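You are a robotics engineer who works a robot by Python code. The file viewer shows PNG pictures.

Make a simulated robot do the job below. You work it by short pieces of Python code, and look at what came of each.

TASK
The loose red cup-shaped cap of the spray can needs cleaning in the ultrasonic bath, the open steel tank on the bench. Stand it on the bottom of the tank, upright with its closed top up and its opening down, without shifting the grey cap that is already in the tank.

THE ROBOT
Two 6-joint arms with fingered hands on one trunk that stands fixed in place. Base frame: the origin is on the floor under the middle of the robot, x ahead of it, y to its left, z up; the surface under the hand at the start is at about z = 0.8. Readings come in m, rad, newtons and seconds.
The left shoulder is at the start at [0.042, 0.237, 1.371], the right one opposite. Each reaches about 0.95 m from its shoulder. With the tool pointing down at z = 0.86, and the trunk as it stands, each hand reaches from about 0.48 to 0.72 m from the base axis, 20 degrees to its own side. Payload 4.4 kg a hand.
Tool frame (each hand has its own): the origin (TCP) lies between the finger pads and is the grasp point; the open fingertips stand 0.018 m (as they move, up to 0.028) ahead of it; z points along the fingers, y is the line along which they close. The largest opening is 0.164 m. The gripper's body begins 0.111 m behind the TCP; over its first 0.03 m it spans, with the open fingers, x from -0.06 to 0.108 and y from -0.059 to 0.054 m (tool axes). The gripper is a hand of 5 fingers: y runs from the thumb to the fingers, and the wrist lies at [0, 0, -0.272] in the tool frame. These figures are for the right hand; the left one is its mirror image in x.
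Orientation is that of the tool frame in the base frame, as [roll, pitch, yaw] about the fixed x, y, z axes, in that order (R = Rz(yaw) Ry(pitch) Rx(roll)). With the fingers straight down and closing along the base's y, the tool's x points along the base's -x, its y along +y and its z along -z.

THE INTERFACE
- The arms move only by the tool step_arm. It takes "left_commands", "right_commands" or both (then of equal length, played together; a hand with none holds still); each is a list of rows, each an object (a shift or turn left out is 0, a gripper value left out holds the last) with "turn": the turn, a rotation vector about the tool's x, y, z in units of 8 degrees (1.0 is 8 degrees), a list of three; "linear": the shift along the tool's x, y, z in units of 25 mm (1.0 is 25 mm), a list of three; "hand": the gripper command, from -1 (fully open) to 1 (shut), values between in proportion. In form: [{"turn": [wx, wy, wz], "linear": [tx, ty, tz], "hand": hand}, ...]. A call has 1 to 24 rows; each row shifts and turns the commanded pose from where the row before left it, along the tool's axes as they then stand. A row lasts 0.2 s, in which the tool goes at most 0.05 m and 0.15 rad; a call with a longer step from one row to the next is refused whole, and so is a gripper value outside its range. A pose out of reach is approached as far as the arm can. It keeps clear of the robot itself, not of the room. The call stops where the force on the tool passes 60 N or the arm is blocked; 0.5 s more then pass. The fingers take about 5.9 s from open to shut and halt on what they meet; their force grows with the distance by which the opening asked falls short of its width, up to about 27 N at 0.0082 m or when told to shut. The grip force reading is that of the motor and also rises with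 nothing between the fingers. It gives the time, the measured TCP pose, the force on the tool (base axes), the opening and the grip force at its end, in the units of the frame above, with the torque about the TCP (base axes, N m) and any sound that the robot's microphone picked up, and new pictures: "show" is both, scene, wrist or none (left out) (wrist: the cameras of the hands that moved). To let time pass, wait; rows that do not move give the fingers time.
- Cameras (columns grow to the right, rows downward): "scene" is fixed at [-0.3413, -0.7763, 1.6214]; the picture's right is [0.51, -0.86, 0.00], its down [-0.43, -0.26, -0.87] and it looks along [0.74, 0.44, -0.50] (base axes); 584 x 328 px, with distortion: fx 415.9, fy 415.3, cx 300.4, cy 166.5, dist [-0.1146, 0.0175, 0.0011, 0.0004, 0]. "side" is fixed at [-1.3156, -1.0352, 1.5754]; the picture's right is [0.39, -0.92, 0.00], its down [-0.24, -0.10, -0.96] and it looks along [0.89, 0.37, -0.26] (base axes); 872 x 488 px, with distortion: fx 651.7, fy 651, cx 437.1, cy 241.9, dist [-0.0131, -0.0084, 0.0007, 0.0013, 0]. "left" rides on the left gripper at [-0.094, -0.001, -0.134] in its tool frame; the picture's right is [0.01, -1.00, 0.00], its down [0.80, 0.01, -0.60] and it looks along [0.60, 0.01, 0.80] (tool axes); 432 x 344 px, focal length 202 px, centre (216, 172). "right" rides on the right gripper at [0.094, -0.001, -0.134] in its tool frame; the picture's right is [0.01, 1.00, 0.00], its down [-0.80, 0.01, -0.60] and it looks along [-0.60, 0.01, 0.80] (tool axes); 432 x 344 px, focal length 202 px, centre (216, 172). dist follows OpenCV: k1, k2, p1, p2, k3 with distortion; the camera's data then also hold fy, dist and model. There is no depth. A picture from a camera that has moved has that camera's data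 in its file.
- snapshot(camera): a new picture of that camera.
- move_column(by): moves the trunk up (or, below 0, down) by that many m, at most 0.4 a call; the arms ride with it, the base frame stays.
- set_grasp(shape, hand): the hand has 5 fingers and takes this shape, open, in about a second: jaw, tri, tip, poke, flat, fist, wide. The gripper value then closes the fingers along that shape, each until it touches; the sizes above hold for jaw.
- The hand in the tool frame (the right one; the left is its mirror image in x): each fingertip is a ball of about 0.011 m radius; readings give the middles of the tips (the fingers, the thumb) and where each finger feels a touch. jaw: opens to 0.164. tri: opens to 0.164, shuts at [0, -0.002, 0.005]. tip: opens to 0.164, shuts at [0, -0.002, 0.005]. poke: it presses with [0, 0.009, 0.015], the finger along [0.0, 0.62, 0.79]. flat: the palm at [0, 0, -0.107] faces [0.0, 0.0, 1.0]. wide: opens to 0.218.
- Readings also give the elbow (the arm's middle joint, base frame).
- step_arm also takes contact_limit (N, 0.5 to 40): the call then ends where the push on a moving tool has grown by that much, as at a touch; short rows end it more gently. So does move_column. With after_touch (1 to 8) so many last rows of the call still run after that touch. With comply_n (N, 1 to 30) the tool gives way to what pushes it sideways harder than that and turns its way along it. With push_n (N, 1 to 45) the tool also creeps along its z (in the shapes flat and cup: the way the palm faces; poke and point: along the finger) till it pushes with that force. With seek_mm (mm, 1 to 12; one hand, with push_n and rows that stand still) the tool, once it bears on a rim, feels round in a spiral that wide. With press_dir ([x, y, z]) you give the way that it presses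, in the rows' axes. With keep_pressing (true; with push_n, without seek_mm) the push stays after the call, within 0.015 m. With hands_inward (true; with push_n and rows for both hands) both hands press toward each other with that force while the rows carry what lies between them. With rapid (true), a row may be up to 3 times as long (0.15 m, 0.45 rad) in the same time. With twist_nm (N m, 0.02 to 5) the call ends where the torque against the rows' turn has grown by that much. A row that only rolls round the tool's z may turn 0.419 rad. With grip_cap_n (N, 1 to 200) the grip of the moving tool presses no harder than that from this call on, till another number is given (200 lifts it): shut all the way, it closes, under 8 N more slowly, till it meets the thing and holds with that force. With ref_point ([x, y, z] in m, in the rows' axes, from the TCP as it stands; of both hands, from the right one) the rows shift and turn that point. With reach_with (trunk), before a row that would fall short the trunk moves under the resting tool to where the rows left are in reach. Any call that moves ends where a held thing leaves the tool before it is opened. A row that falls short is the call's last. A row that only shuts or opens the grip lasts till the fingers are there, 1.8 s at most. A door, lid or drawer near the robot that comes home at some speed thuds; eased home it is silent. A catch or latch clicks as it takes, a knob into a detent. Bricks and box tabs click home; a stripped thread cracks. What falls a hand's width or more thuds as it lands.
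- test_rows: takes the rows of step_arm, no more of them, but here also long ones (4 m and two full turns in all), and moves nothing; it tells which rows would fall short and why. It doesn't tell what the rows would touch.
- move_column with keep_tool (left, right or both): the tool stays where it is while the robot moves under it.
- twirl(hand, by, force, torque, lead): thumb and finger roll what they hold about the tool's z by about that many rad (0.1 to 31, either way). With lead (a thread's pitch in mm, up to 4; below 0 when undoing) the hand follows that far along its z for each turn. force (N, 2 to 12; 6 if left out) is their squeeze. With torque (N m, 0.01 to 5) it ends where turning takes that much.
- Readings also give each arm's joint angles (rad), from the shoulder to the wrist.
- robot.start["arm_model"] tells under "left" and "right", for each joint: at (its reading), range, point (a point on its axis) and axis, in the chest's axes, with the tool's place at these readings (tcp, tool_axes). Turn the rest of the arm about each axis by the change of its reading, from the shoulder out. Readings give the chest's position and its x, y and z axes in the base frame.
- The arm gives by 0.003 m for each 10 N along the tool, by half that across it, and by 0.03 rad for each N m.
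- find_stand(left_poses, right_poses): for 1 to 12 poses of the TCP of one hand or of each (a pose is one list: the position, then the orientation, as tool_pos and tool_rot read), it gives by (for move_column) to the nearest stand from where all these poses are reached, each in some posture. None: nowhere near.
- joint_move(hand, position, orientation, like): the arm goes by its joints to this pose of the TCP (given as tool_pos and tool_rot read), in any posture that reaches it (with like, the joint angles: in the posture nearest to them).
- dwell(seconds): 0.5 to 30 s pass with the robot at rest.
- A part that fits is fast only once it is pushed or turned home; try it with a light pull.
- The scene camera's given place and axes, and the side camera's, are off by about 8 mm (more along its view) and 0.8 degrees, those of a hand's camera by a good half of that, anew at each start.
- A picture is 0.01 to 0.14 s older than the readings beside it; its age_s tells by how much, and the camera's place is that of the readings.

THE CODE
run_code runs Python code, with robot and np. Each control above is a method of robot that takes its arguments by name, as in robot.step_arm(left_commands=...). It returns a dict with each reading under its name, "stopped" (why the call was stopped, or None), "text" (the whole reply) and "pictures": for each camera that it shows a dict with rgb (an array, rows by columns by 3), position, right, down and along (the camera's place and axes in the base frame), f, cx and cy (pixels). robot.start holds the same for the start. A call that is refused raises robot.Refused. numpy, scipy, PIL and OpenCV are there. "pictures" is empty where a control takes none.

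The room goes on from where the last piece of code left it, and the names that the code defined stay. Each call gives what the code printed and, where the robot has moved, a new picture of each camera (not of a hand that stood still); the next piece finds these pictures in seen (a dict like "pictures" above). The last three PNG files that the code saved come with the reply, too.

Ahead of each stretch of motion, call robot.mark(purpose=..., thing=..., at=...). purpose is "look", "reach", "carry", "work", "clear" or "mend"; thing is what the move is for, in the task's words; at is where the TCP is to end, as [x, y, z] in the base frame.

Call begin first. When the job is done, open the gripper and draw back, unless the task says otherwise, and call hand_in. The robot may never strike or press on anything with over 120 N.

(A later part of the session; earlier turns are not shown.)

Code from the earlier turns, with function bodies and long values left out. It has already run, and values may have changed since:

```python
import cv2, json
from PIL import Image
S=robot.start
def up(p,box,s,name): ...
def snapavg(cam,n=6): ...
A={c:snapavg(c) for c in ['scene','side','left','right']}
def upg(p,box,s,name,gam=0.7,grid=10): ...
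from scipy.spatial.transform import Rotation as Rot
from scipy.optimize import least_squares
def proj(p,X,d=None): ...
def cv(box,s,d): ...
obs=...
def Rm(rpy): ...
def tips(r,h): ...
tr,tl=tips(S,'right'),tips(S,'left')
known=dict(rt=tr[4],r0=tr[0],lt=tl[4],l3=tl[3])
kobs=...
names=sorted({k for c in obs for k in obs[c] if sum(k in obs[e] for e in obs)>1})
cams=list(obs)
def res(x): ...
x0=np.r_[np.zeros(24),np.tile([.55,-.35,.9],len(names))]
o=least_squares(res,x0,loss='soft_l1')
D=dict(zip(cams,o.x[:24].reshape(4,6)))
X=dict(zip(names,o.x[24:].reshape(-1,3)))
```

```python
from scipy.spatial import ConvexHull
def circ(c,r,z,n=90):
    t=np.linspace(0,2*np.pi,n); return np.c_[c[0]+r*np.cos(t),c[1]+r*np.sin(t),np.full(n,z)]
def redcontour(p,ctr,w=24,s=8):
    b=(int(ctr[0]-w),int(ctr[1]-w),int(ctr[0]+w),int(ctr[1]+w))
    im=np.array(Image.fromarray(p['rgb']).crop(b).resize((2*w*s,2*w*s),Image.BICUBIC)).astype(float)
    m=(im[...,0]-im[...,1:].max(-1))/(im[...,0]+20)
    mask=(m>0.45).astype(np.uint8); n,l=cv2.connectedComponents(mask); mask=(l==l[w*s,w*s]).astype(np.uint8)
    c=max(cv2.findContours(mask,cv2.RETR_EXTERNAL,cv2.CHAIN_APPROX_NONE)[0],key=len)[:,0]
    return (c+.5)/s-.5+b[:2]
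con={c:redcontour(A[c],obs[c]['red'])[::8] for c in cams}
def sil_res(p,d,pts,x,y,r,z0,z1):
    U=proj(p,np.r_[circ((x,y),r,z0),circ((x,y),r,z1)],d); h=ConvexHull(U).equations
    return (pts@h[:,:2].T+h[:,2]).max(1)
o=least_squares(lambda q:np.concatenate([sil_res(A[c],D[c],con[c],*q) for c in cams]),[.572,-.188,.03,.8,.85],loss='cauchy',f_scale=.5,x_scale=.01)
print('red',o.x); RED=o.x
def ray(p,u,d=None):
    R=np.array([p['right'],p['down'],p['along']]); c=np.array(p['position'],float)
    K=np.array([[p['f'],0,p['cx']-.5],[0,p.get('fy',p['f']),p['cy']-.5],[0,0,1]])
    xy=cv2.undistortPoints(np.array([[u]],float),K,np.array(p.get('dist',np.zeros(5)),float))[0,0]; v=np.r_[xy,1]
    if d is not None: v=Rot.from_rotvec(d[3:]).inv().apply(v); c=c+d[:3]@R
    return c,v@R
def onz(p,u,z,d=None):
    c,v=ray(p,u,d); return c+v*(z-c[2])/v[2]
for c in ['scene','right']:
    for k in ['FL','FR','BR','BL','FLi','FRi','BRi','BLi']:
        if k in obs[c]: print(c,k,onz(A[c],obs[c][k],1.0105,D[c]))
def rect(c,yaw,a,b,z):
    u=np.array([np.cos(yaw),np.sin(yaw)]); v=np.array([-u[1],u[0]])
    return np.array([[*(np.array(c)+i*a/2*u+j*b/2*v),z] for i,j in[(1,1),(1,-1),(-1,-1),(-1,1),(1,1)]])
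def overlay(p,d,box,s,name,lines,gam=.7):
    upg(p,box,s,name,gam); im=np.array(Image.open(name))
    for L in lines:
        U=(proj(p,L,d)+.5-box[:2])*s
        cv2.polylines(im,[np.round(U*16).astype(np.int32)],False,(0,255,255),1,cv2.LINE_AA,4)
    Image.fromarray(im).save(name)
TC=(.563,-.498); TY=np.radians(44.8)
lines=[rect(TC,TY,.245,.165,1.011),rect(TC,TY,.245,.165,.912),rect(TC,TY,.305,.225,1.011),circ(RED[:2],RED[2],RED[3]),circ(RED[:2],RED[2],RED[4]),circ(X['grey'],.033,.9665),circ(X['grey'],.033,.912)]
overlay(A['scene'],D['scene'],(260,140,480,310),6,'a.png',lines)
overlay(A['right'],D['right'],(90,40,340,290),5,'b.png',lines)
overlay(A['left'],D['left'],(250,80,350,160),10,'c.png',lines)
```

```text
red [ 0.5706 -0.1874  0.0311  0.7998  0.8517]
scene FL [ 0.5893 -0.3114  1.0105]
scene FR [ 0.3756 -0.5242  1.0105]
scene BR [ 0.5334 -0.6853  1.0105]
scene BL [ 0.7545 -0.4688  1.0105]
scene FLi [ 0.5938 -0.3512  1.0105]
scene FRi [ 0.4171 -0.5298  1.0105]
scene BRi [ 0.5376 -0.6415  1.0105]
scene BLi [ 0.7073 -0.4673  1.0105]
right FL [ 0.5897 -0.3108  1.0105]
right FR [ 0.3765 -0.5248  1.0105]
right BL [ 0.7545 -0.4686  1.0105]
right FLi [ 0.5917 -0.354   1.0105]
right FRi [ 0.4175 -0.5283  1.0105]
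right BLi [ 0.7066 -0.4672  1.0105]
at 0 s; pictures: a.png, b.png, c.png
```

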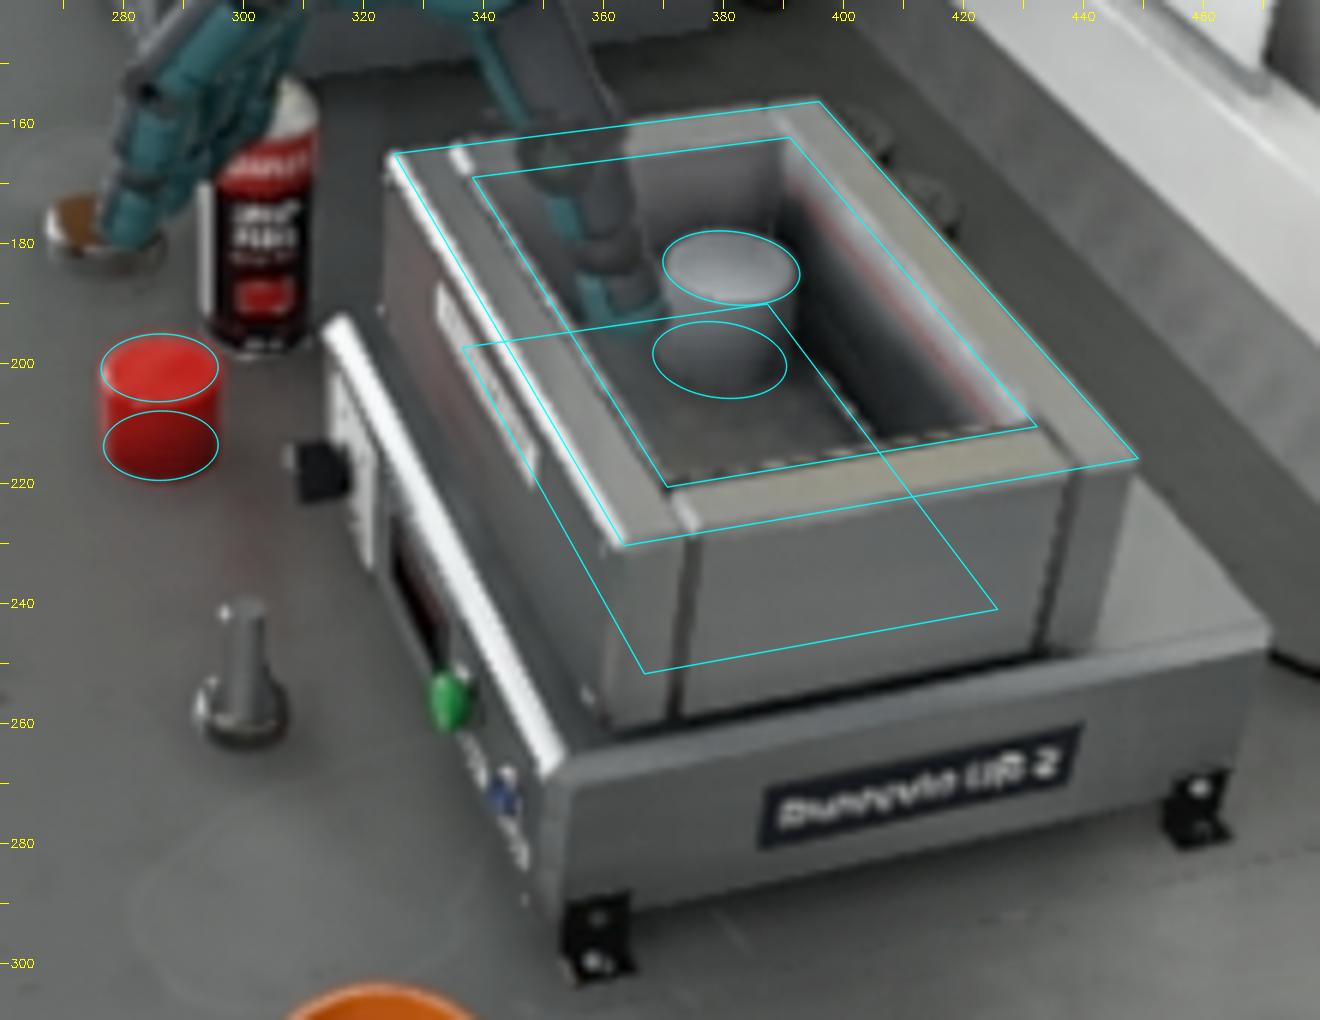

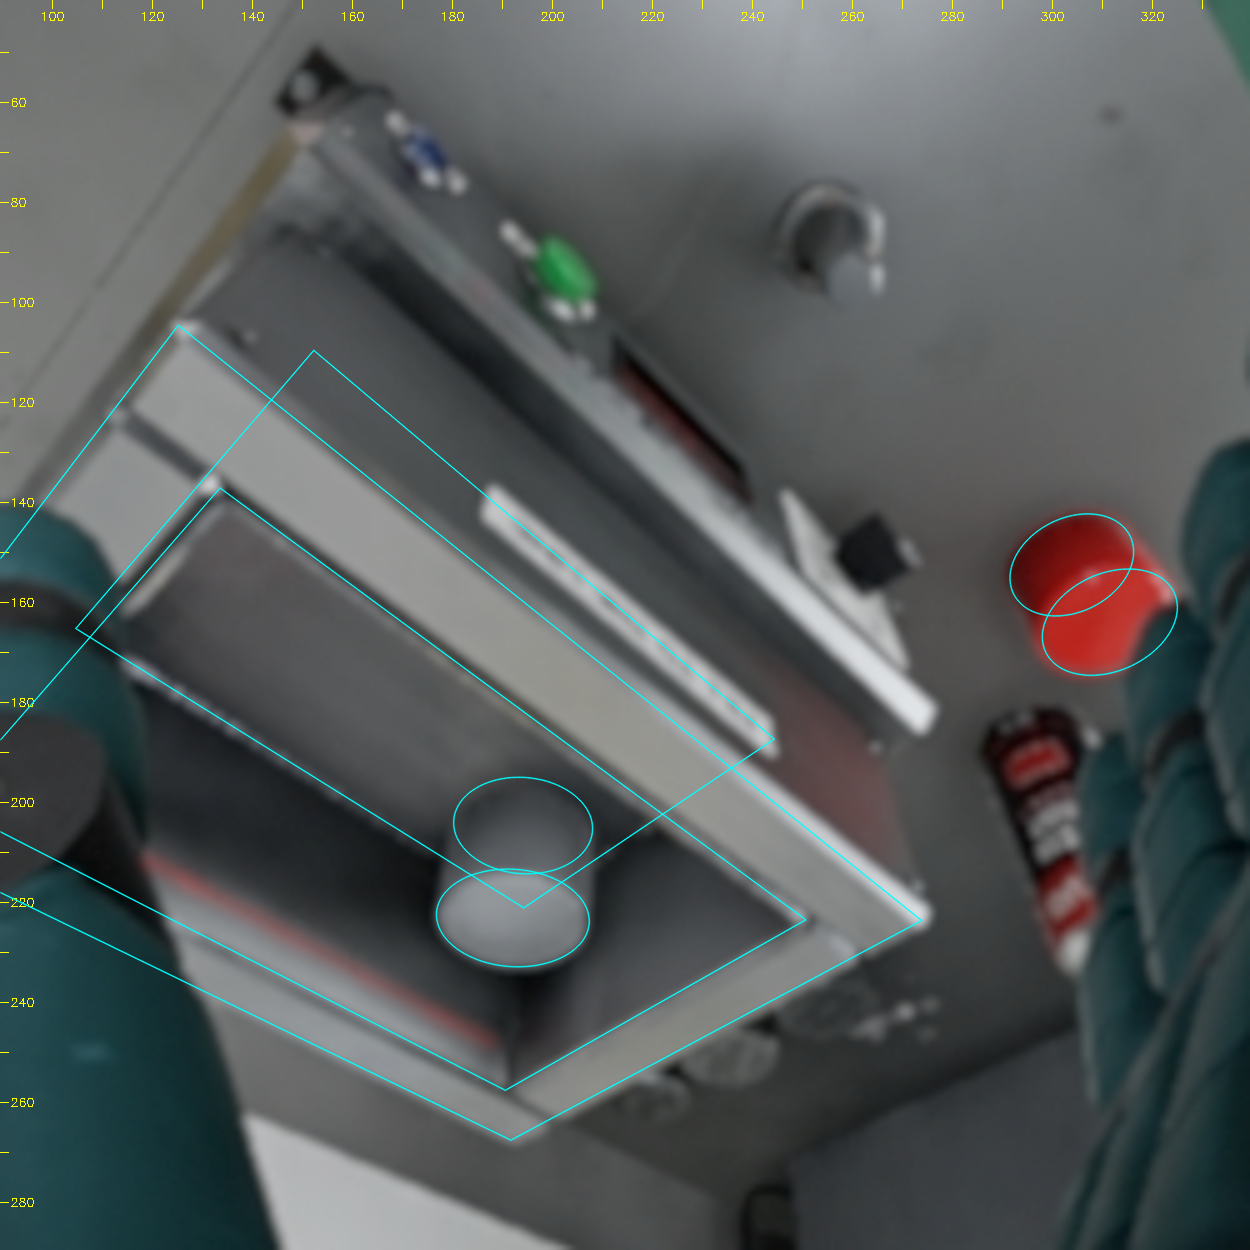

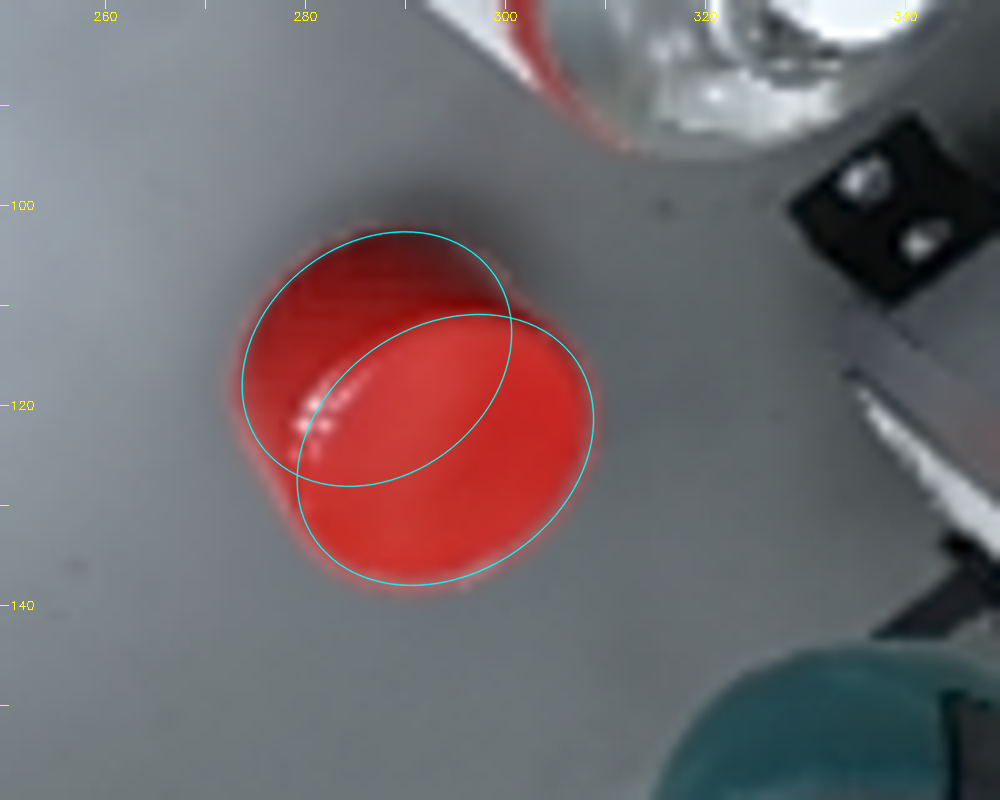

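```python
from scipy.spatial.transform import Slerp
def Rdown(h):
    h=np.radians(h); y=np.array([np.cos(h),np.sin(h),0]); z=np.array([0,0,-1.]); return np.c_[np.cross(y,z),y,z]
def rpy(R): return Rot.from_matrix(R).as_euler('xyz')
def rows_from(p0,R0,poses,hands=None):
    rows=[]; p=np.array(p0,float); R=R0
    for i,(q,Q) in enumerate(poses):
        r={'linear':[float(a) for a in R.T@(q-p)/.025],'turn':[float(a) for a in Rot.from_matrix(R.T@Q).as_rotvec()/np.radians(8)]}
        if hands is not None: r['hand']=float(hands[i] if np.ndim(hands) else hands)
        rows.append(r); p=np.array(q); R=Q
    return rows
def bez(C,t):
    C=[np.array(c,float) for c in C]
    while len(C)>1: C=[a*(1-t)+b*t for a,b in zip(C,C[1:])]
    return C[0]
def path(C,R0,R1,n):
    T=np.linspace(0,1,400); Q=np.array([bez(C,t) for t in T]); L=np.r_[0,np.cumsum(np.linalg.norm(np.diff(Q,axis=0),axis=1))]
    s=np.arange(1,n+1)/n; s=.25*s+.75*(3*s*s-2*s**3); sl=Slerp([0,1],Rot.from_matrix([R0,R1]))
    return [(bez(C,np.interp(a*L[-1],L,T)),sl(min(a,1)).as_matrix()) for a in s]
U_=np.array([np.cos(TY),np.sin(TY),0]); V_=np.array([-np.sin(TY),np.cos(TY),0]); O_=np.array([*TC,0])
def T2B(u,v,z): return O_+u*U_+v*V_+[0,0,z]
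def B2T(p): p=np.array(p)-O_; return np.stack([p@U_,p@V_,p[...,2]],-1)
def tri(ob):
    M=np.zeros((3,3)); b=np.zeros(3)
    for p,u,d in ob:
        c,v=ray(p,u,d); v/=np.linalg.norm(v); N=np.eye(3)-np.outer(v,v); M+=N; b+=N@c
    return np.linalg.solve(M,b)
knob=tri([(A['right'],(90+900/5,40+552/5),D['right']),(A['scene'],(260+295/6,140+468/6),D['scene']),(A['side'],(400+318/7,220+492/7),D['side'])])
print('knob',knob,B2T(knob),'grey',B2T(X['grey']),'red',B2T(X['red']),'can',B2T(X['noz']),'brown',onz(A['left'],(232.5,40),.82,D['left']))
AM=S['arm_model']['right']; CP=np.array(S['chest position']); CA=np.array(S['chest axes']).T
def fk(q):
    R=np.eye(3); t=np.zeros(3); pts=[]
    for i in range(7):
        a=np.array(AM['axis'][i]); pt=np.array(AM['point'][i]); pts.append(CP+CA@(R@pt+t))
        Ri=Rot.from_rotvec(a*(q[i]-AM['at'][i])).as_matrix(); t=R@(pt-Ri@pt)+t; R=R@Ri
    return CP+CA@(R@np.array(AM['tcp'])+t),CA@R@np.array(AM['tool_axes']).T,np.array(pts)
def ik(p,R,q0):
    def f(x):
        a,B,_=fk(np.insert(x,2,0)); return np.r_[a-p,.3*Rot.from_matrix(B.T@R).as_rotvec()]
    o=least_squares(f,np.delete(q0,2)); return np.insert(o.x,2,0),np.linalg.norm(o.fun)
p0=np.array(S['right_tool_pos']); R0=Rm(S['right_tool_rot'])
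print(fk(S['right_joint angles'])[0])
pre=np.array([.571,-.1875,.905])
P1=path([p0,[.44,-.29,1.12],[.56,-.19,1.04],pre],R0,Rdown(70),16)
q=np.array(S['right_joint angles'])
for p,R in P1[::3]+[(np.array([.571,-.1875,.84]),Rdown(70)),(np.array([.54,-.22,1.07]),Rdown(70)),(np.array([.54,-.36,1.08]),Rdown(60)),(T2B(-.03,0,1.08),Rdown(45)),(T2B(-.03,0,.955),Rdown(45))]:
    q,e=ik(p,R,q); print(p,q,round(e,4),fk(q)[2][3])
print(robot.test_rows(right_commands=rows_from(p0,R0,P1+[(np.array([.571,-.1875,.84]),Rdown(70)),(np.array([.54,-.22,1.07]),Rdown(70)),(np.array([.54,-.36,1.08]),Rdown(60)),(T2B(-.03,0,1.08),Rdown(45)),(T2B(-.03,0,.955),Rdown(45))]))['text'])
```

```text
knob [ 0.532  -0.2945  0.8524] [0.1213 0.1662 0.8524] grey [ 0.0827 -0.0389  0.9665] red [0.2245 0.2138 0.8482] can [0.32   0.1365 0.978 ] brown [ 0.7244 -0.0514  0.82  ]
[ 0.3744 -0.4133  1.1247]
[ 0.3862 -0.4086  1.1189] [-0.4947  2.6382  0.      2.0268 -0.6589  0.7054  1.7271] 0.0 [ 0.1554 -0.4248  1.6234]
[ 0.4168 -0.3542  1.1124] [-0.5901  2.956   0.      1.9842 -0.1907  0.5972  1.5261] 0.0 [ 0.2096 -0.3268  1.6372]
[ 0.4704 -0.2822  1.083 ] [-0.7326  3.3105  0.      1.8232  0.3477  0.6325  1.342 ] 0.0 [ 0.2649 -0.2136  1.6011]
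[ 0.5279 -0.2219  1.0238] [-0.9352  3.5332  0.      1.5528  0.5637  0.7051  1.4353] 0.0 [ 0.306  -0.1541  1.5274]
[ 0.5627 -0.1924  0.9508] [-1.1604  3.6226  0.      1.2863  0.5768  0.718   1.6027] 0.0 [ 0.3329 -0.1447  1.4516]
[ 0.571  -0.1875  0.905 ] [-1.2933  3.6445  0.      1.1513  0.5548  0.7051  1.6878] 0.0 [ 0.342  -0.1501  1.4086]
[ 0.571  -0.1875  0.84  ] [-1.4791  3.6619  0.      0.9743  0.5097  0.6795  1.7414] 0.0 [ 0.346  -0.1622  1.349 ]
[ 0.54 -0.22  1.07] [-0.8653  3.5012  0.      1.5174  0.481   0.7996  1.6202] 0.0 [ 0.294  -0.1589  1.5499]
[ 0.54 -0.36  1.08] [-0.9408  3.1719  0.      1.4507  0.1899  0.8028  1.7429] 0.0 [ 0.2979 -0.2774  1.557 ]
[ 0.5417 -0.5191  1.08  ] [-1.1402  2.9115  0.      1.1193  0.0672  0.9659  1.8397] 0.0 [ 0.2921 -0.3798  1.5123]
[ 0.5417 -0.5191  0.955 ] [-1.445   3.022   0.      0.9862  0.3032  0.8419  1.7241] 0.0 [ 0.3241 -0.3712  1.4225]
right hand would fall short: row 1, 2, 3, 4, 5, 6, 7, 8, 9, 10, 11, 12, 13, 14, 15, 16, 17, 18, 19, 20, 21 (row 1: joint 2 at its end (1 is at the shoulder); short by 0.009 m and 0.0 rad; another posture of the arm reaches the last pose; with reach_with the robot looks for a place from which the rows are in reach)
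right fingertips at the last pose, as now bent (base frame): [[0.575, -0.422, 0.951], [0.596, -0.443, 0.951], [0.615, -0.463, 0.951], [0.636, -0.483, 0.951], [0.472, -0.586, 0.954]]
at 0 s; pictures: scene, side
```

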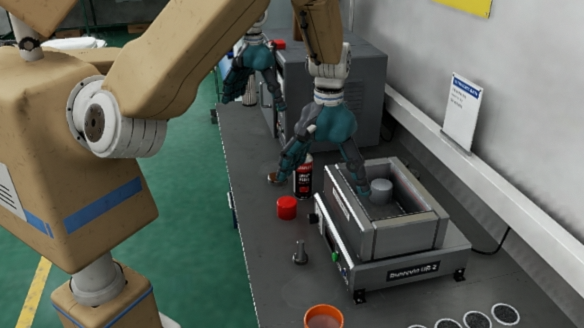

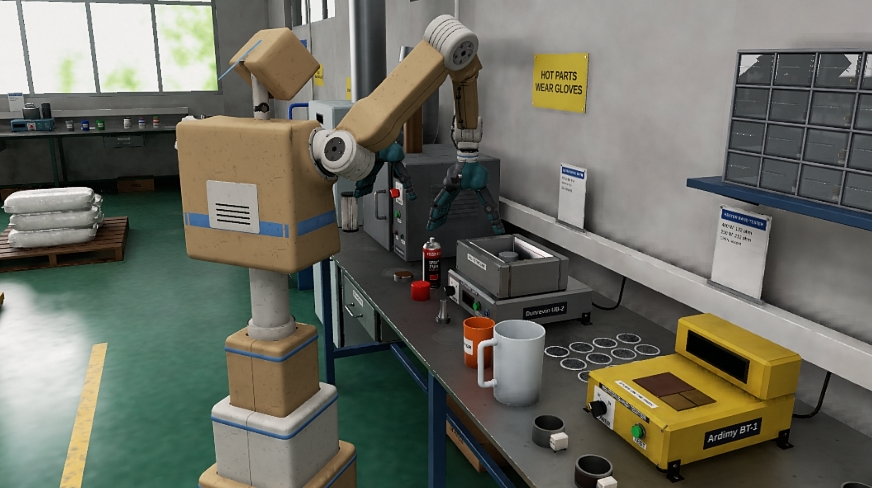

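```python
RG=np.array(AM['range']); rng=np.random.default_rng(0)
def allik(p,R,n=60):
    out=[]
    for i in range(n):
        q,e=ik(p,R,rng.uniform(RG[:,0],RG[:,1]))
        if e>1e-4: continue
        q=(q+np.pi)%(2*np.pi)-np.pi
        if not any(np.abs(q-o).max()<.02 for o in out): out.append(q)
    return out
def marg(q): return np.delete(np.minimum(q-RG[:,0],RG[:,1]-q),2).min()
for nm,p,h in [('start',p0,90),('pre',pre,70),('grasp',np.array([.571,-.1875,.84]),70),('lift',np.array([.54,-.22,1.07]),70),('over',T2B(-.03,0,1.08),45),('place',T2B(-.03,0,.955),45)]:
    print(nm)
    for q in allik(p,Rdown(h)):
        if marg(q)>-.25: print('  ',q,round(marg(q),3),fk(q)[2][3])
```

```text
start
   [ 0.3272  1.2452  0.      2.0821 -1.6865  1.9897  2.2057] 0.017 [ 0.1228 -0.5704  1.2615]
   [-0.4793  2.5869  0.      2.0278 -0.7239  0.7349  1.75  ] -0.021 [ 0.1463 -0.4394  1.6177]
   [-0.4788  2.5861  0.      2.0278  2.4167 -0.7355 -1.3911] -0.02 [ 0.1461 -0.4396  1.6176]
   [ 0.3265  1.2469  0.      2.0822  1.4562 -1.9883 -0.9363] 0.019 [ 0.1225 -0.5706  1.2619]
pre
   [ 0.633   0.0704  0.      1.3495  0.1206 -1.9479 -1.0412] 0.059 [ 0.2606 -0.2405  1.0853]
   [ 0.6335  0.0703  0.      1.3483 -3.0208  1.9472  2.1006] -0.158 [ 0.2608 -0.2404  1.0855]
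grasp
   [ 0.5946  0.05    0.      1.2119 -3.0493  1.7744  2.0782] -0.187 [ 0.2489 -0.236   1.076 ]
   [ 0.5941  0.0501  0.      1.2132  0.092  -1.7751 -1.0636] 0.232 [ 0.2487 -0.2361  1.0759]
lift
over
   [ 0.6884  0.8975  0.      1.2992  0.8409 -2.0511 -0.8015] -0.044 [ 0.2431 -0.4915  1.2195]
   [ 0.6889  0.8969  0.      1.2984 -2.3015  2.0509  2.3398] -0.044 [ 0.2433 -0.4913  1.2195]
place
   [ 0.5582  0.7743  0.      1.2059 -2.4252  1.8336  2.2636] 0.174 [ 0.2238 -0.4693  1.1646]
   [ 0.5576  0.7748  0.      1.2069  0.7168 -1.8338 -0.8778] 0.173 [ 0.2236 -0.4694  1.1646]
at 0 s; pictures: none, as the robot has not moved
```

```python
def keys(h0,h1):
    return [('hi',np.array([.54,-.20,1.05]),h0),('pre',pre,h0),('grasp',np.array([.571,-.1875,.84]),h0),('lift',np.array([.57,-.22,1.07]),h0),('mid',np.array([.56,-.36,1.08]),h1),('over',T2B(-.02,0.01,1.08),h1),('place',T2B(-.02,0.01,.955),h1)]
for dz in [.06,.09,.11,.13]:
    print(dz); q=np.array([.6,.05,0,1.2,.1,-1.8,2.])
    for nm,p,h in keys(235,225):
        q,e=ik(p-[0,0,dz],Rdown(h),q); print('  ',nm,q,round(e,4),round(marg(q),3),fk(q)[2][3]+[0,0,dz])
print(robot.find_stand(right_poses=[[*map(float,p),*map(float,rpy(Rdown(h)))] for _,p,h in keys(235,225)])['text'])
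```

```text
0.06
   hi [ 0.6455  0.1204  0.      1.606   0.1937 -2.2137  2.4079] 0.0 -0.207 [ 0.2663 -0.257   1.1506]
   pre [ 0.5957  0.0512  0.      1.2258  0.0935 -1.7892  2.3411] 0.0 0.218 [ 0.2492 -0.2364  1.1363]
   grasp [ 0.5897  0.0395  0.      1.0378  0.0806 -1.5958  2.3277] 0.0 0.411 [ 0.2469 -0.2327  1.1347]
   lift [ 0.733   0.1982  0.      1.4952  0.2751 -2.1878  2.4139] 0.0 -0.181 [ 0.2922 -0.2772  1.1774]
   mid [ 0.6685  0.5324  0.      1.4827  0.5736 -2.1272  2.5253] 0.0 -0.12 [ 0.2704 -0.3925  1.2017]
   over [ 0.6091  0.8232  0.      1.31    0.7804 -1.9686  2.3408] 0.0 0.039 [ 0.2326 -0.4786  1.2458]
   place [ 0.521   0.6907  0.      1.1456  0.6401 -1.7311  2.2402] 0.0 0.276 [ 0.2198 -0.449   1.1994]
0.09
   hi [ 0.605   0.1018  0.      1.5744  0.1609 -2.1448  2.383 ] 0.0 -0.138 [ 0.2541 -0.2534  1.1704]
   pre [ 0.5878  0.0447  0.      1.1472  0.0855 -1.7033  2.3339] 0.0 0.304 [ 0.2467 -0.2346  1.1644]
   grasp [ 0.6033  0.037   0.      0.9235  0.0806 -1.4947  2.3239] 0.0 0.438 [ 0.2507 -0.2309  1.1676]
   lift [ 0.6936  0.179   0.      1.4681  0.2426 -2.1243  2.3904] 0.0 -0.117 [ 0.2813 -0.2736  1.196 ]
   mid [ 0.6317  0.5065  0.      1.4585  0.5354 -2.0706  2.4991] 0.0 -0.064 [ 0.2615 -0.3871  1.2189]
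   over [ 0.5791  0.7926  0.      1.2849  0.7473 -1.9161  2.32  ] 0.0 0.091 [ 0.2278 -0.4727  1.2629]
   place [ 0.5157  0.6588  0.      1.0795  0.6086 -1.6641  2.2113] 0.0 0.343 [ 0.2203 -0.4403  1.2218]
0.11
   hi [ 0.5807  0.0906  0.      1.5491  0.1422 -2.097   2.3687] 0.0 -0.09 [ 0.2467 -0.2511  1.1845]
   pre [ 0.5873  0.0415  0.      1.0874  0.0821 -1.643   2.3301] 0.0 0.364 [ 0.2463 -0.2335  1.1842]
   grasp [ 0.6209  0.0363  0.      0.8322  0.0832 -1.4202  2.3218] 0.0 0.438 [ 0.2556 -0.2294  1.1914]
   lift [ 0.6698  0.167   0.      1.4456  0.2232 -2.0798  2.3762] 0.0 -0.073 [ 0.2745 -0.2713  1.2093]
   mid [ 0.6098  0.4891  0.      1.438   0.5107 -2.031   2.4817] 0.0 -0.024 [ 0.256  -0.3832  1.2312]
   over [ 0.5621  0.7715  0.      1.2634  0.7246 -1.8798  2.3048] 0.0 0.127 [ 0.2251 -0.4683  1.2748]
   place [ 0.5163  0.6379  0.      1.0281  0.589  -1.6164  2.191 ] 0.0 0.391 [ 0.2217 -0.4343  1.2378]
0.13
   hi [ 0.5586  0.0805  0.      1.5204  0.1258 -2.0477  2.3562] 0.0 -0.041 [ 0.2398 -0.249   1.1994]
   pre [ 0.5911  0.039   0.      1.0203  0.0803 -1.5796  2.327 ] 0.0 0.428 [ 0.2473 -0.2324  1.2049]
   grasp [ 0.6483  0.0363  0.      0.7223  0.0888 -1.3367  2.3196] 0.0 0.438 [ 0.2631 -0.2275  1.2177]
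   lift [ 0.6481  0.1558  0.      1.4195  0.2056 -2.0337  2.3632] 0.0 -0.027 [ 0.2682 -0.2691  1.2233]
   mid [ 0.5899  0.4719  0.      1.4139  0.4869 -1.9899  2.4644] 0.0 0.017 [ 0.2509 -0.3791  1.2441]
   over [ 0.5476  0.7501  0.      1.2379  0.7017 -1.8423  2.2887] 0.0 0.165 [ 0.2229 -0.4635  1.2872]
   place [ 0.5207  0.6175  0.      0.9696  0.5705 -1.5656  2.1695] 0.0 0.442 [ 0.2241 -0.4281  1.2547]
by: None
at 0 s; pictures: scene, side
```

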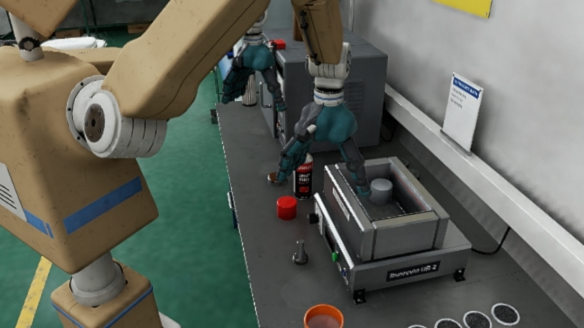

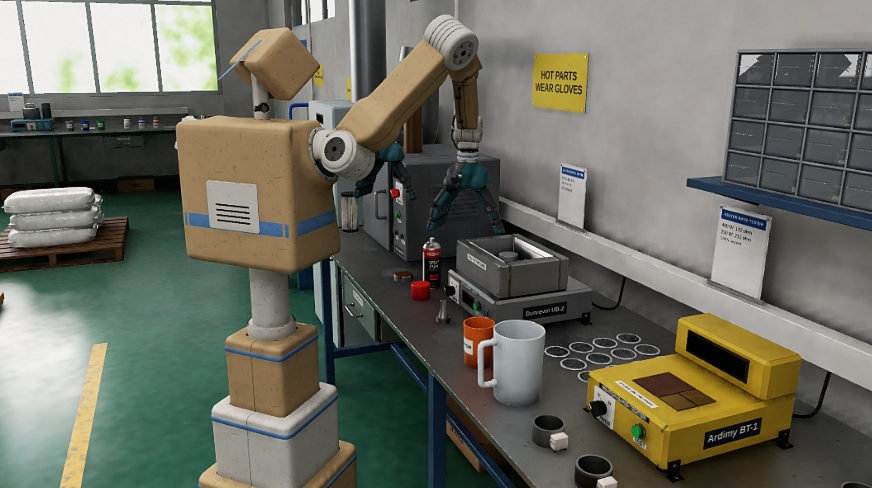

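```python
qs=np.array(S['right_joint angles']); dz=.125
HP=np.array([[.043,.093,.007],[-.043,.093,.007],[0,-.096,.003],[.108,0,-.12]])
def lean(R,p,a):
    r=np.array([p[0]-.04,p[1]+.237,0]); r/=np.linalg.norm(r)
    return Rot.from_rotvec(np.cross([0,0,-1],r)*np.radians(a)).as_matrix()@R
for pe,h,a in [(np.array([.54,-.2,1.0]),235,0),(np.array([.54,-.2,1.0]),70,0),(np.array([.54,-.22,1.08]),235,10)]:
    qe,e=ik(pe-[0,0,dz],lean(Rdown(h),pe,a),np.array([.6,.05,0,1.2,.1,-1.8,2. if h>180 else -1])); print(pe,h,qe,marg(qe))
    ps=p0+[0,0,dz]
    for s in np.linspace(0,1,11):
        p,R,pts=fk(qs+(qe-qs)*s); p=p+[0,0,dz]; d=(pe-ps)/np.linalg.norm(pe-ps); t=np.clip((p-ps)@d,0,np.linalg.norm(pe-ps))
        print('  ',round(s,1),p,'z',R[:,2],'dev',round(np.linalg.norm(p-ps-t*d),3),'low',round((p+HP@R.T)[:,2].min(),3),'maxy',round((p+HP@R.T)[:,1].max(),3),'wrist',pts[5]+[0,0,dz])
ov=tri([(A['scene'],(210+452/6,20+250/6),D['scene']),(A['side'],(340+462/7,110+385/7),D['side'])]); ov2=tri([(A['scene'],(210+1065/6,20+212/6),D['scene']),(A['side'],(340+1120/7,110+345/7),D['side'])])
print('oven',ov,B2T(ov),ov2,B2T(ov2))
```

```text
[ 0.54 -0.2   1.  ] 235 [ 0.518   0.0616  0.      1.4425  0.097  -1.9318  2.3337] 0.0753387739187843
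   0.0 [ 0.3744 -0.4133  1.2497] z [ 0.0091 -0.0017 -0.9999] dev 0.01 low 1.242 maxy -0.32 wrist [ 0.372  -0.4128  1.5218]
   0.1 [ 0.483  -0.3865  1.2935] z [ 0.4248  0.2662 -0.8652] dev 0.113 low 1.256 maxy -0.287 wrist [ 0.3675 -0.4589  1.5289]
   0.2 [ 0.571  -0.4049  1.3727] z [ 0.7657  0.3509 -0.5389] dev 0.229 low 1.303 maxy -0.311 wrist [ 0.3628 -0.5004  1.5194]
   0.3 [ 0.623  -0.4708  1.447 ] z [ 0.9588  0.2264 -0.1712] dev 0.32 low 1.356 maxy -0.399 wrist [ 0.3622 -0.5324  1.4937]
   0.4 [ 0.6401 -0.5649  1.4772] z [ 0.995  -0.0547  0.0833] dev 0.378 low 1.382 maxy -0.451 wrist [ 0.3694 -0.5501  1.4546]
   0.5 [ 0.6357 -0.6523  1.4415] z [ 0.916  -0.3806  0.1266] dev 0.398 low 1.357 maxy -0.516 wrist [ 0.3865 -0.5489  1.407 ]
   0.6 [ 0.6259 -0.6947  1.3445] z [ 0.7806 -0.6232 -0.0479] dev 0.383 low 1.282 maxy -0.567 wrist [ 0.4135 -0.5252  1.3575]
   0.7 [ 0.619  -0.6648  1.2148] z [ 0.6282 -0.6891 -0.3612] dev 0.344 low 1.175 maxy -0.577 wrist [ 0.448  -0.4773  1.3131]
   0.8 [ 0.6112 -0.5567  1.0929] z [ 0.4624 -0.5569 -0.69  ] dev 0.284 low 1.072 maxy -0.486 wrist [ 0.4853 -0.4052  1.2806]
   0.9 [ 0.5893 -0.3894  1.015 ] z [ 0.2597 -0.2873 -0.9219] dev 0.168 low 0.998 maxy -0.316 wrist [ 0.5185 -0.3112  1.2657]
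   1.0 [ 0.54 -0.2   1.  ] z [ 0.  0. -1.] dev 0.0 low 0.993 maxy -0.121 wrist [ 0.5399 -0.2     1.272 ]
[ 0.54 -0.2   1.  ] 70 [ 0.5181  0.0617  0.      1.4423  0.0971 -1.9317 -1.0697] 0.075435885695178
   0.0 [ 0.3744 -0.4133  1.2497] z [ 0.0091 -0.0017 -0.9999] dev 0.01 low 1.242 maxy -0.32 wrist [ 0.372  -0.4128  1.5218]
   0.1 [ 0.483  -0.3865  1.2935] z [ 0.4248  0.2662 -0.8652] dev 0.113 low 1.269 maxy -0.294 wrist [ 0.3675 -0.4589  1.529 ]
   0.2 [ 0.5711 -0.4049  1.3727] z [ 0.7657  0.3509 -0.5389] dev 0.229 low 1.346 maxy -0.313 wrist [ 0.3628 -0.5004  1.5194]
   0.3 [ 0.6231 -0.4708  1.447 ] z [ 0.9588  0.2264 -0.1711] dev 0.32 low 1.364 maxy -0.372 wrist [ 0.3622 -0.5325  1.4937]
   0.4 [ 0.6401 -0.5649  1.4772] z [ 0.995  -0.0547  0.0834] dev 0.378 low 1.363 maxy -0.465 wrist [ 0.3694 -0.5501  1.4546]
   0.5 [ 0.6358 -0.6523  1.4415] z [ 0.916  -0.3806  0.1266] dev 0.398 low 1.326 maxy -0.561 wrist [ 0.3865 -0.5489  1.4071]
   0.6 [ 0.6259 -0.6948  1.3445] z [ 0.7805 -0.6233 -0.0478] dev 0.383 low 1.25 maxy -0.585 wrist [ 0.4135 -0.5253  1.3575]
   0.7 [ 0.619  -0.6648  1.2148] z [ 0.6282 -0.6891 -0.3612] dev 0.344 low 1.162 maxy -0.532 wrist [ 0.448  -0.4774  1.3131]
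   0.8 [ 0.6112 -0.5567  1.0929] z [ 0.4624 -0.5569 -0.69  ] dev 0.284 low 1.067 maxy -0.423 wrist [ 0.4853 -0.4053  1.2806]
   0.9 [ 0.5893 -0.3894  1.0149] z [ 0.2597 -0.2873 -0.9219] dev 0.168 low 0.989 maxy -0.287 wrist [ 0.5186 -0.3113  1.2658]
   1.0 [ 0.54 -0.2   1.  ] z [-0. -0. -1.] dev 0.0 low 0.993 maxy -0.098 wrist [ 0.54  -0.2    1.272]
[ 0.54 -0.22  1.08] 235 [ 0.4738  0.1207  0.      1.7589  0.1437 -2.0306  2.3518] -0.02348402484568579
   0.0 [ 0.3744 -0.4133  1.2497] z [ 0.0091 -0.0017 -0.9999] dev 0.01 low 1.242 maxy -0.32 wrist [ 0.372  -0.4128  1.5218]
   0.1 [ 0.4732 -0.3742  1.2867] z [ 0.4053  0.2812 -0.8698] dev 0.096 low 1.249 maxy -0.275 wrist [ 0.363  -0.4507  1.5234]
   0.2 [ 0.5566 -0.3762  1.3614] z [ 0.7378  0.3886 -0.5519] dev 0.207 low 1.291 maxy -0.284 wrist [ 0.356  -0.4819  1.5116]
   0.3 [ 0.6093 -0.4242  1.4373] z [ 0.9386  0.2898 -0.1869] dev 0.298 low 1.346 maxy -0.353 wrist [ 0.354  -0.5031  1.4882]
   0.4 [ 0.6304 -0.5031  1.4775] z [0.9965 0.0299 0.0776] dev 0.351 low 1.382 maxy -0.399 wrist [ 0.3593 -0.5113  1.4564]
   0.5 [ 0.6305 -0.5823  1.4598] z [ 0.9468 -0.2877  0.1441] dev 0.368 low 1.376 maxy -0.454 wrist [ 0.3729 -0.5041  1.4207]
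   0.6 [ 0.6232 -0.6267  1.3855] z [ 0.8417 -0.5399 -0.0016] dev 0.349 low 1.324 maxy -0.504 wrist [ 0.3941 -0.4799  1.3859]
   0.7 [ 0.6163 -0.6098  1.2775] z [ 0.7181 -0.6312 -0.293 ] dev 0.305 low 1.242 maxy -0.523 wrist [ 0.4209 -0.4381  1.3572]
   0.8 [ 0.6074 -0.5238  1.1711] z [ 0.5803 -0.5305 -0.6179] dev 0.244 low 1.146 maxy -0.449 wrist [ 0.4495 -0.3795  1.3391]
   0.9 [ 0.5858 -0.3833  1.0991] z [ 0.4064 -0.2833 -0.8686] dev 0.143 low 1.07 maxy -0.308 wrist [ 0.4752 -0.3062  1.3353]
   1.0 [ 0.54 -0.22  1.08] z [ 0.1735  0.0059 -0.9848] dev 0.0 low 1.057 maxy -0.141 wrist [ 0.4927 -0.2216  1.3479]
oven [0.8903 0.0144 1.1916] [0.5933 0.133  1.1916] [ 1.1716 -0.2672  1.1922] [ 0.5945 -0.2651  1.1922]
at 0 s; pictures: none, as the robot has not moved
```

```python
dz=.13
qn=np.array([.6,.05,0,1.2,.1,-1.8,0])
for pe in [(.42,-.38,1.14),(.45,-.36,1.13),(.47,-.34,1.12),(.5,-.33,1.12),(.45,-.40,1.13),(.5,-.38,1.12)]:
    for a in [0,10,20]:
        pe=np.array(pe); q,e=ik(pe-[0,0,dz],lean(Rdown(110),pe,a),qn); print(pe,a,q,round(marg(q),3))
print()
for pe in [(.5,-.28,1.05),(.54,-.23,1.0),(.55,-.24,1.03),(.55,-.29,1.06),(.55,-.33,1.07),(.55,-.4,1.075)]:
    for a in [0,6,12]:
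        pe=np.array(pe); q,e=ik(pe-[0,0,dz],lean(Rdown(140),pe,a),qn); print(pe,B2T(pe),a,q,round(marg(q),3))
```

```text
[ 0.42 -0.38  1.14] 0 [ 0.308   0.7626  0.      1.989   0.922  -2.1398 -1.4821] -0.133
[ 0.42 -0.38  1.14] 10 [ 0.2084  0.7863  0.      2.1483  0.8248 -2.0257 -1.4532] -0.019
[ 0.42 -0.38  1.14] 20 [ 0.0995  0.7781  0.      2.2856  0.6709 -1.9134 -1.449 ] 0.094
[ 0.45 -0.36  1.13] 0 [ 0.381   0.6284  0.      1.9025  0.7643 -2.1834 -1.5595] -0.176
[ 0.45 -0.36  1.13] 10 [ 0.2803  0.6387  0.      2.0662  0.6787 -2.0743 -1.5424] -0.067
[ 0.45 -0.36  1.13] 20 [ 0.1699  0.6233  0.      2.2061  0.5457 -1.9532 -1.5509] 0.054
[ 0.47 -0.34  1.12] 0 [ 0.4247  0.5288  0.      1.8418  0.642  -2.1958 -1.6126] -0.189
[ 0.47 -0.34  1.12] 10 [ 0.3223  0.5296  0.      2.0087  0.563  -2.0895 -1.604 ] -0.082
[ 0.47 -0.34  1.12] 20 [ 0.2102  0.5081  0.      2.15    0.4442 -1.9627 -1.6205] 0.044
[ 0.5  -0.33  1.12] 0 [ 0.4979  0.4754  0.      1.7373  0.5647 -2.1835 -1.6617] -0.176
[ 0.5  -0.33  1.12] 10 [ 0.3933  0.4742  0.      1.9125  0.4991 -2.0808 -1.6498] -0.074
[ 0.5  -0.33  1.12] 20 [ 0.2809  0.4547  0.      2.0602  0.3988 -1.9541 -1.6605] 0.053
[ 0.45 -0.4   1.13] 0 [ 0.3539  0.7507  0.      1.8527  0.8637 -2.0981 -1.5859] -0.091
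[ 0.45 -0.4   1.13] 10 [ 0.25    0.7742  0.      2.0199  0.7835 -1.9807 -1.5445] 0.026
[ 0.45 -0.4   1.13] 20 [ 0.1398  0.772   0.      2.1627  0.6505 -1.8605 -1.523 ] 0.147
[ 0.5  -0.38  1.12] 0 [ 0.4758  0.609   0.      1.6869  0.6817 -2.1112 -1.6883] -0.104
[ 0.5  -0.38  1.12] 10 [ 0.3686  0.6203  0.      1.8664  0.6221 -2.003  -1.6519] 0.004
[ 0.5  -0.38  1.12] 20 [ 0.2566  0.613   0.      2.0176  0.5197 -1.8782 -1.6359] 0.129

[ 0.5  -0.28  1.05] [0.1089 0.1991 1.05  ] 0 [ 0.431   0.2686  0.      1.6828  0.3128 -2.0841 -2.2716] -0.077
[ 0.5  -0.28  1.05] [0.1089 0.1991 1.05  ] 6 [ 0.3628  0.2556  0.      1.7883  0.2731 -2.0201 -2.2786] -0.013
[ 0.5  -0.28  1.05] [0.1089 0.1991 1.05  ] 12 [ 0.2923  0.2372  0.      1.882   0.2269 -1.9434 -2.2925] 0.064
[ 0.54 -0.23  1.  ] [0.1725 0.2064 1.    ] 0 [ 0.5035  0.1272  0.      1.4388  0.1567 -1.9156 -2.3059] 0.092
[ 0.54 -0.23  1.  ] [0.1725 0.2064 1.    ] 6 [ 0.4265  0.11    0.      1.5561  0.1234 -1.8544 -2.317 ] 0.153
[ 0.54 -0.23  1.  ] [0.1725 0.2064 1.    ] 12 [ 0.3497  0.0893  0.      1.6572  0.0887 -1.7777 -2.3333] 0.229
[ 0.55 -0.24  1.03] [0.1726 0.1922 1.03  ] 0 [ 0.5503  0.1698  0.      1.4502  0.2045 -1.972  -2.2931] 0.035
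[ 0.55 -0.24  1.03] [0.1726 0.1922 1.03  ] 6 [ 0.4754  0.1549  0.      1.5698  0.1717 -1.9149 -2.3   ] 0.092
[ 0.55 -0.24  1.03] [0.1726 0.1922 1.03  ] 12 [ 0.4006  0.1363  0.      1.6742  0.1356 -1.8432 -2.3128] 0.164
[ 0.55 -0.29  1.06] [0.1373 0.1568 1.06  ] 0 [ 0.5616  0.304   0.      1.4858  0.3381 -2.0206 -2.2931] -0.013
[ 0.55 -0.29  1.06] [0.1373 0.1568 1.06  ] 6 [ 0.4904  0.2956  0.      1.6056  0.3076 -1.9653 -2.2879] 0.042
[ 0.55 -0.29  1.06] [0.1373 0.1568 1.06  ] 12 [ 0.4191  0.283   0.      1.7113  0.2695 -1.8975 -2.2894] 0.11
[ 0.55 -0.33  1.07] [0.1092 0.1284 1.07  ] 0 [ 0.5604  0.4032  0.      1.4744  0.4307 -2.0122 -2.3075] -0.005
[ 0.55 -0.33  1.07] [0.1092 0.1284 1.07  ] 6 [ 0.4896  0.3998  0.      1.596   0.4031 -1.9568 -2.2922] 0.05
[ 0.55 -0.33  1.07] [0.1092 0.1284 1.07  ] 12 [ 0.4191  0.392   0.      1.7035  0.3653 -1.8903 -2.2839] 0.117
[ 0.55  -0.4    1.075] [0.0598 0.0787 1.075 ] 0 [ 0.5534  0.5561  0.      1.4019  0.5589 -1.9515 -2.3667] 0.056
[ 0.55  -0.4    1.075] [0.0598 0.0787 1.075 ] 6 [ 0.4798  0.5604  0.      1.5298  0.538  -1.894  -2.3336] 0.113
[ 0.55  -0.4    1.075] [0.0598 0.0787 1.075 ] 12 [ 0.4079  0.5603  0.      1.6424  0.503  -1.8271 -2.3075] 0.18
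at 0 s; pictures: none, as the robot has not moved
```

```python
robot.mark(purpose='reach',thing='red cap of the spray can',at=[.571,-.1875,.84])
r=robot.move_column(by=0.13); print(r['text'])
```

```text
t: 2.2
left_tool_pos: [0.6632, -0.0167, 1.2576]
left_tool_rot: [3.14, -0.007, -3.14]
left_wrist_force: [0.6, 0.2, 0.5]
left_torque: [-0.02, 0.02, 0.02]
left_finger_gap: 0.1641
left_grasp_force: 0.1
left_shape: jaw
left_fingertips: [[-0.0426, 0.0927, 0.0054], [-0.0139, 0.093, 0.0057], [0.0141, 0.0929, 0.0058], [0.0429, 0.093, 0.0061], [-0.0001, -0.0966, 0.0034]]
left_joint angles: [1.407, -0.07, 0.0, 0.658, 0.239, -1.957, 2.039]
left_elbow: [0.3723, 0.1217, 1.4408]
right_tool_pos: [0.383, -0.4186, 1.2477]
right_tool_rot: [3.14, 0.001, -3.14]
right_wrist_force: [-0.8, -0.3, 0.2]
right_torque: [0.03, 0.03, 0.0]
right_finger_gap: 0.1639
right_grasp_force: 0.1
right_shape: jaw
right_fingertips: [[0.0434, 0.0925, 0.007], [0.014, 0.0936, 0.0067], [-0.0139, 0.0927, 0.0065], [-0.0429, 0.0939, 0.007], [0.0001, -0.0961, 0.004]]
right_joint angles: [-0.429, 2.538, 0.0, 2.068, -0.801, 0.764, 1.819]
right_elbow: [0.1308, -0.4507, 1.7433]
trunk travel left (down, up): [-0.735, 0.007]
chest position: [0.0091, -0.0052, 1.4808]
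chest axes: [[1.0, 0.0, -0.0063], [0.0, 1.0, 0.0029], [0.0063, -0.0029, 1.0]]
at 2 s; pictures: scene, right, left, side
```

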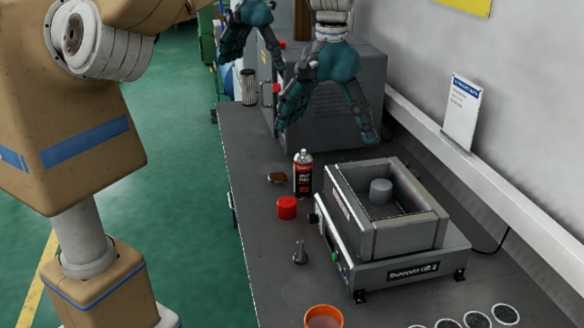

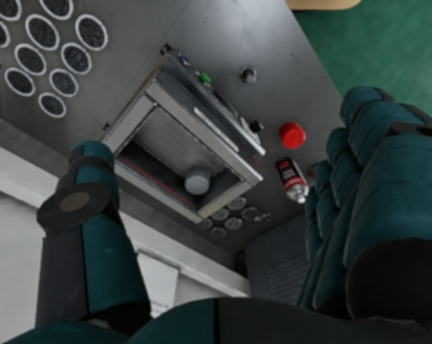

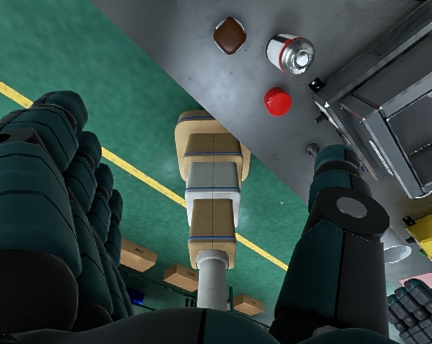

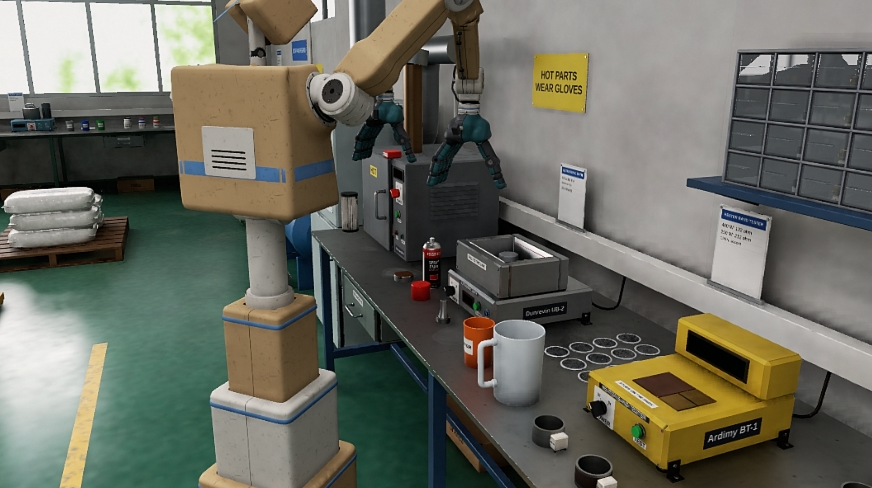

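```python
B={c:snapavg(c) for c in cams}; rB=r
lines=[rect(TC,TY,.243,.163,1.011),rect(TC,TY,.243,.163,.918),circ(RED[:2],.032,RED[3]),circ(RED[:2],.032,RED[4]),circ(X['grey'],.033,.9665),circ(X['grey'],.033,.918)]
overlay(B['right'],D['right'],(90,40,320,240),5,'a.png',lines)
overlay(B['left'],D['left'],(240,20,432,210),6,'b.png',lines)
pe=np.array([.47,-.33,1.11]); Re=lean(Rdown(228),pe,20)
qe,e=ik(pe-[0,0,.128],Re,np.array([.3,.5,0,2,.4,-1.9,2.6])); print(qe,marg(qe))
def pl(p,R): return [*map(float,p),*map(float,rpy(R))]
G=np.array([.571,-.1875,.84]); m1=np.array([.55,-.29,1.07])
print(robot.find_stand(right_poses=[pl(pe,Re),pl(pre,Rdown(228)),pl(G,Rdown(228)),pl(m1,lean(Rdown(226),m1,10)),pl(T2B(-.02,.01,1.08),Rdown(225)),pl(T2B(-.02,.01,.955),Rdown(225))])['text'])
```

```text
[ 0.2018  0.4569  0.      2.1481  0.3959 -1.9606  2.5764] 0.04651571388503273
by: None
at 2 s; pictures: scene, side, a.png, b.png
```

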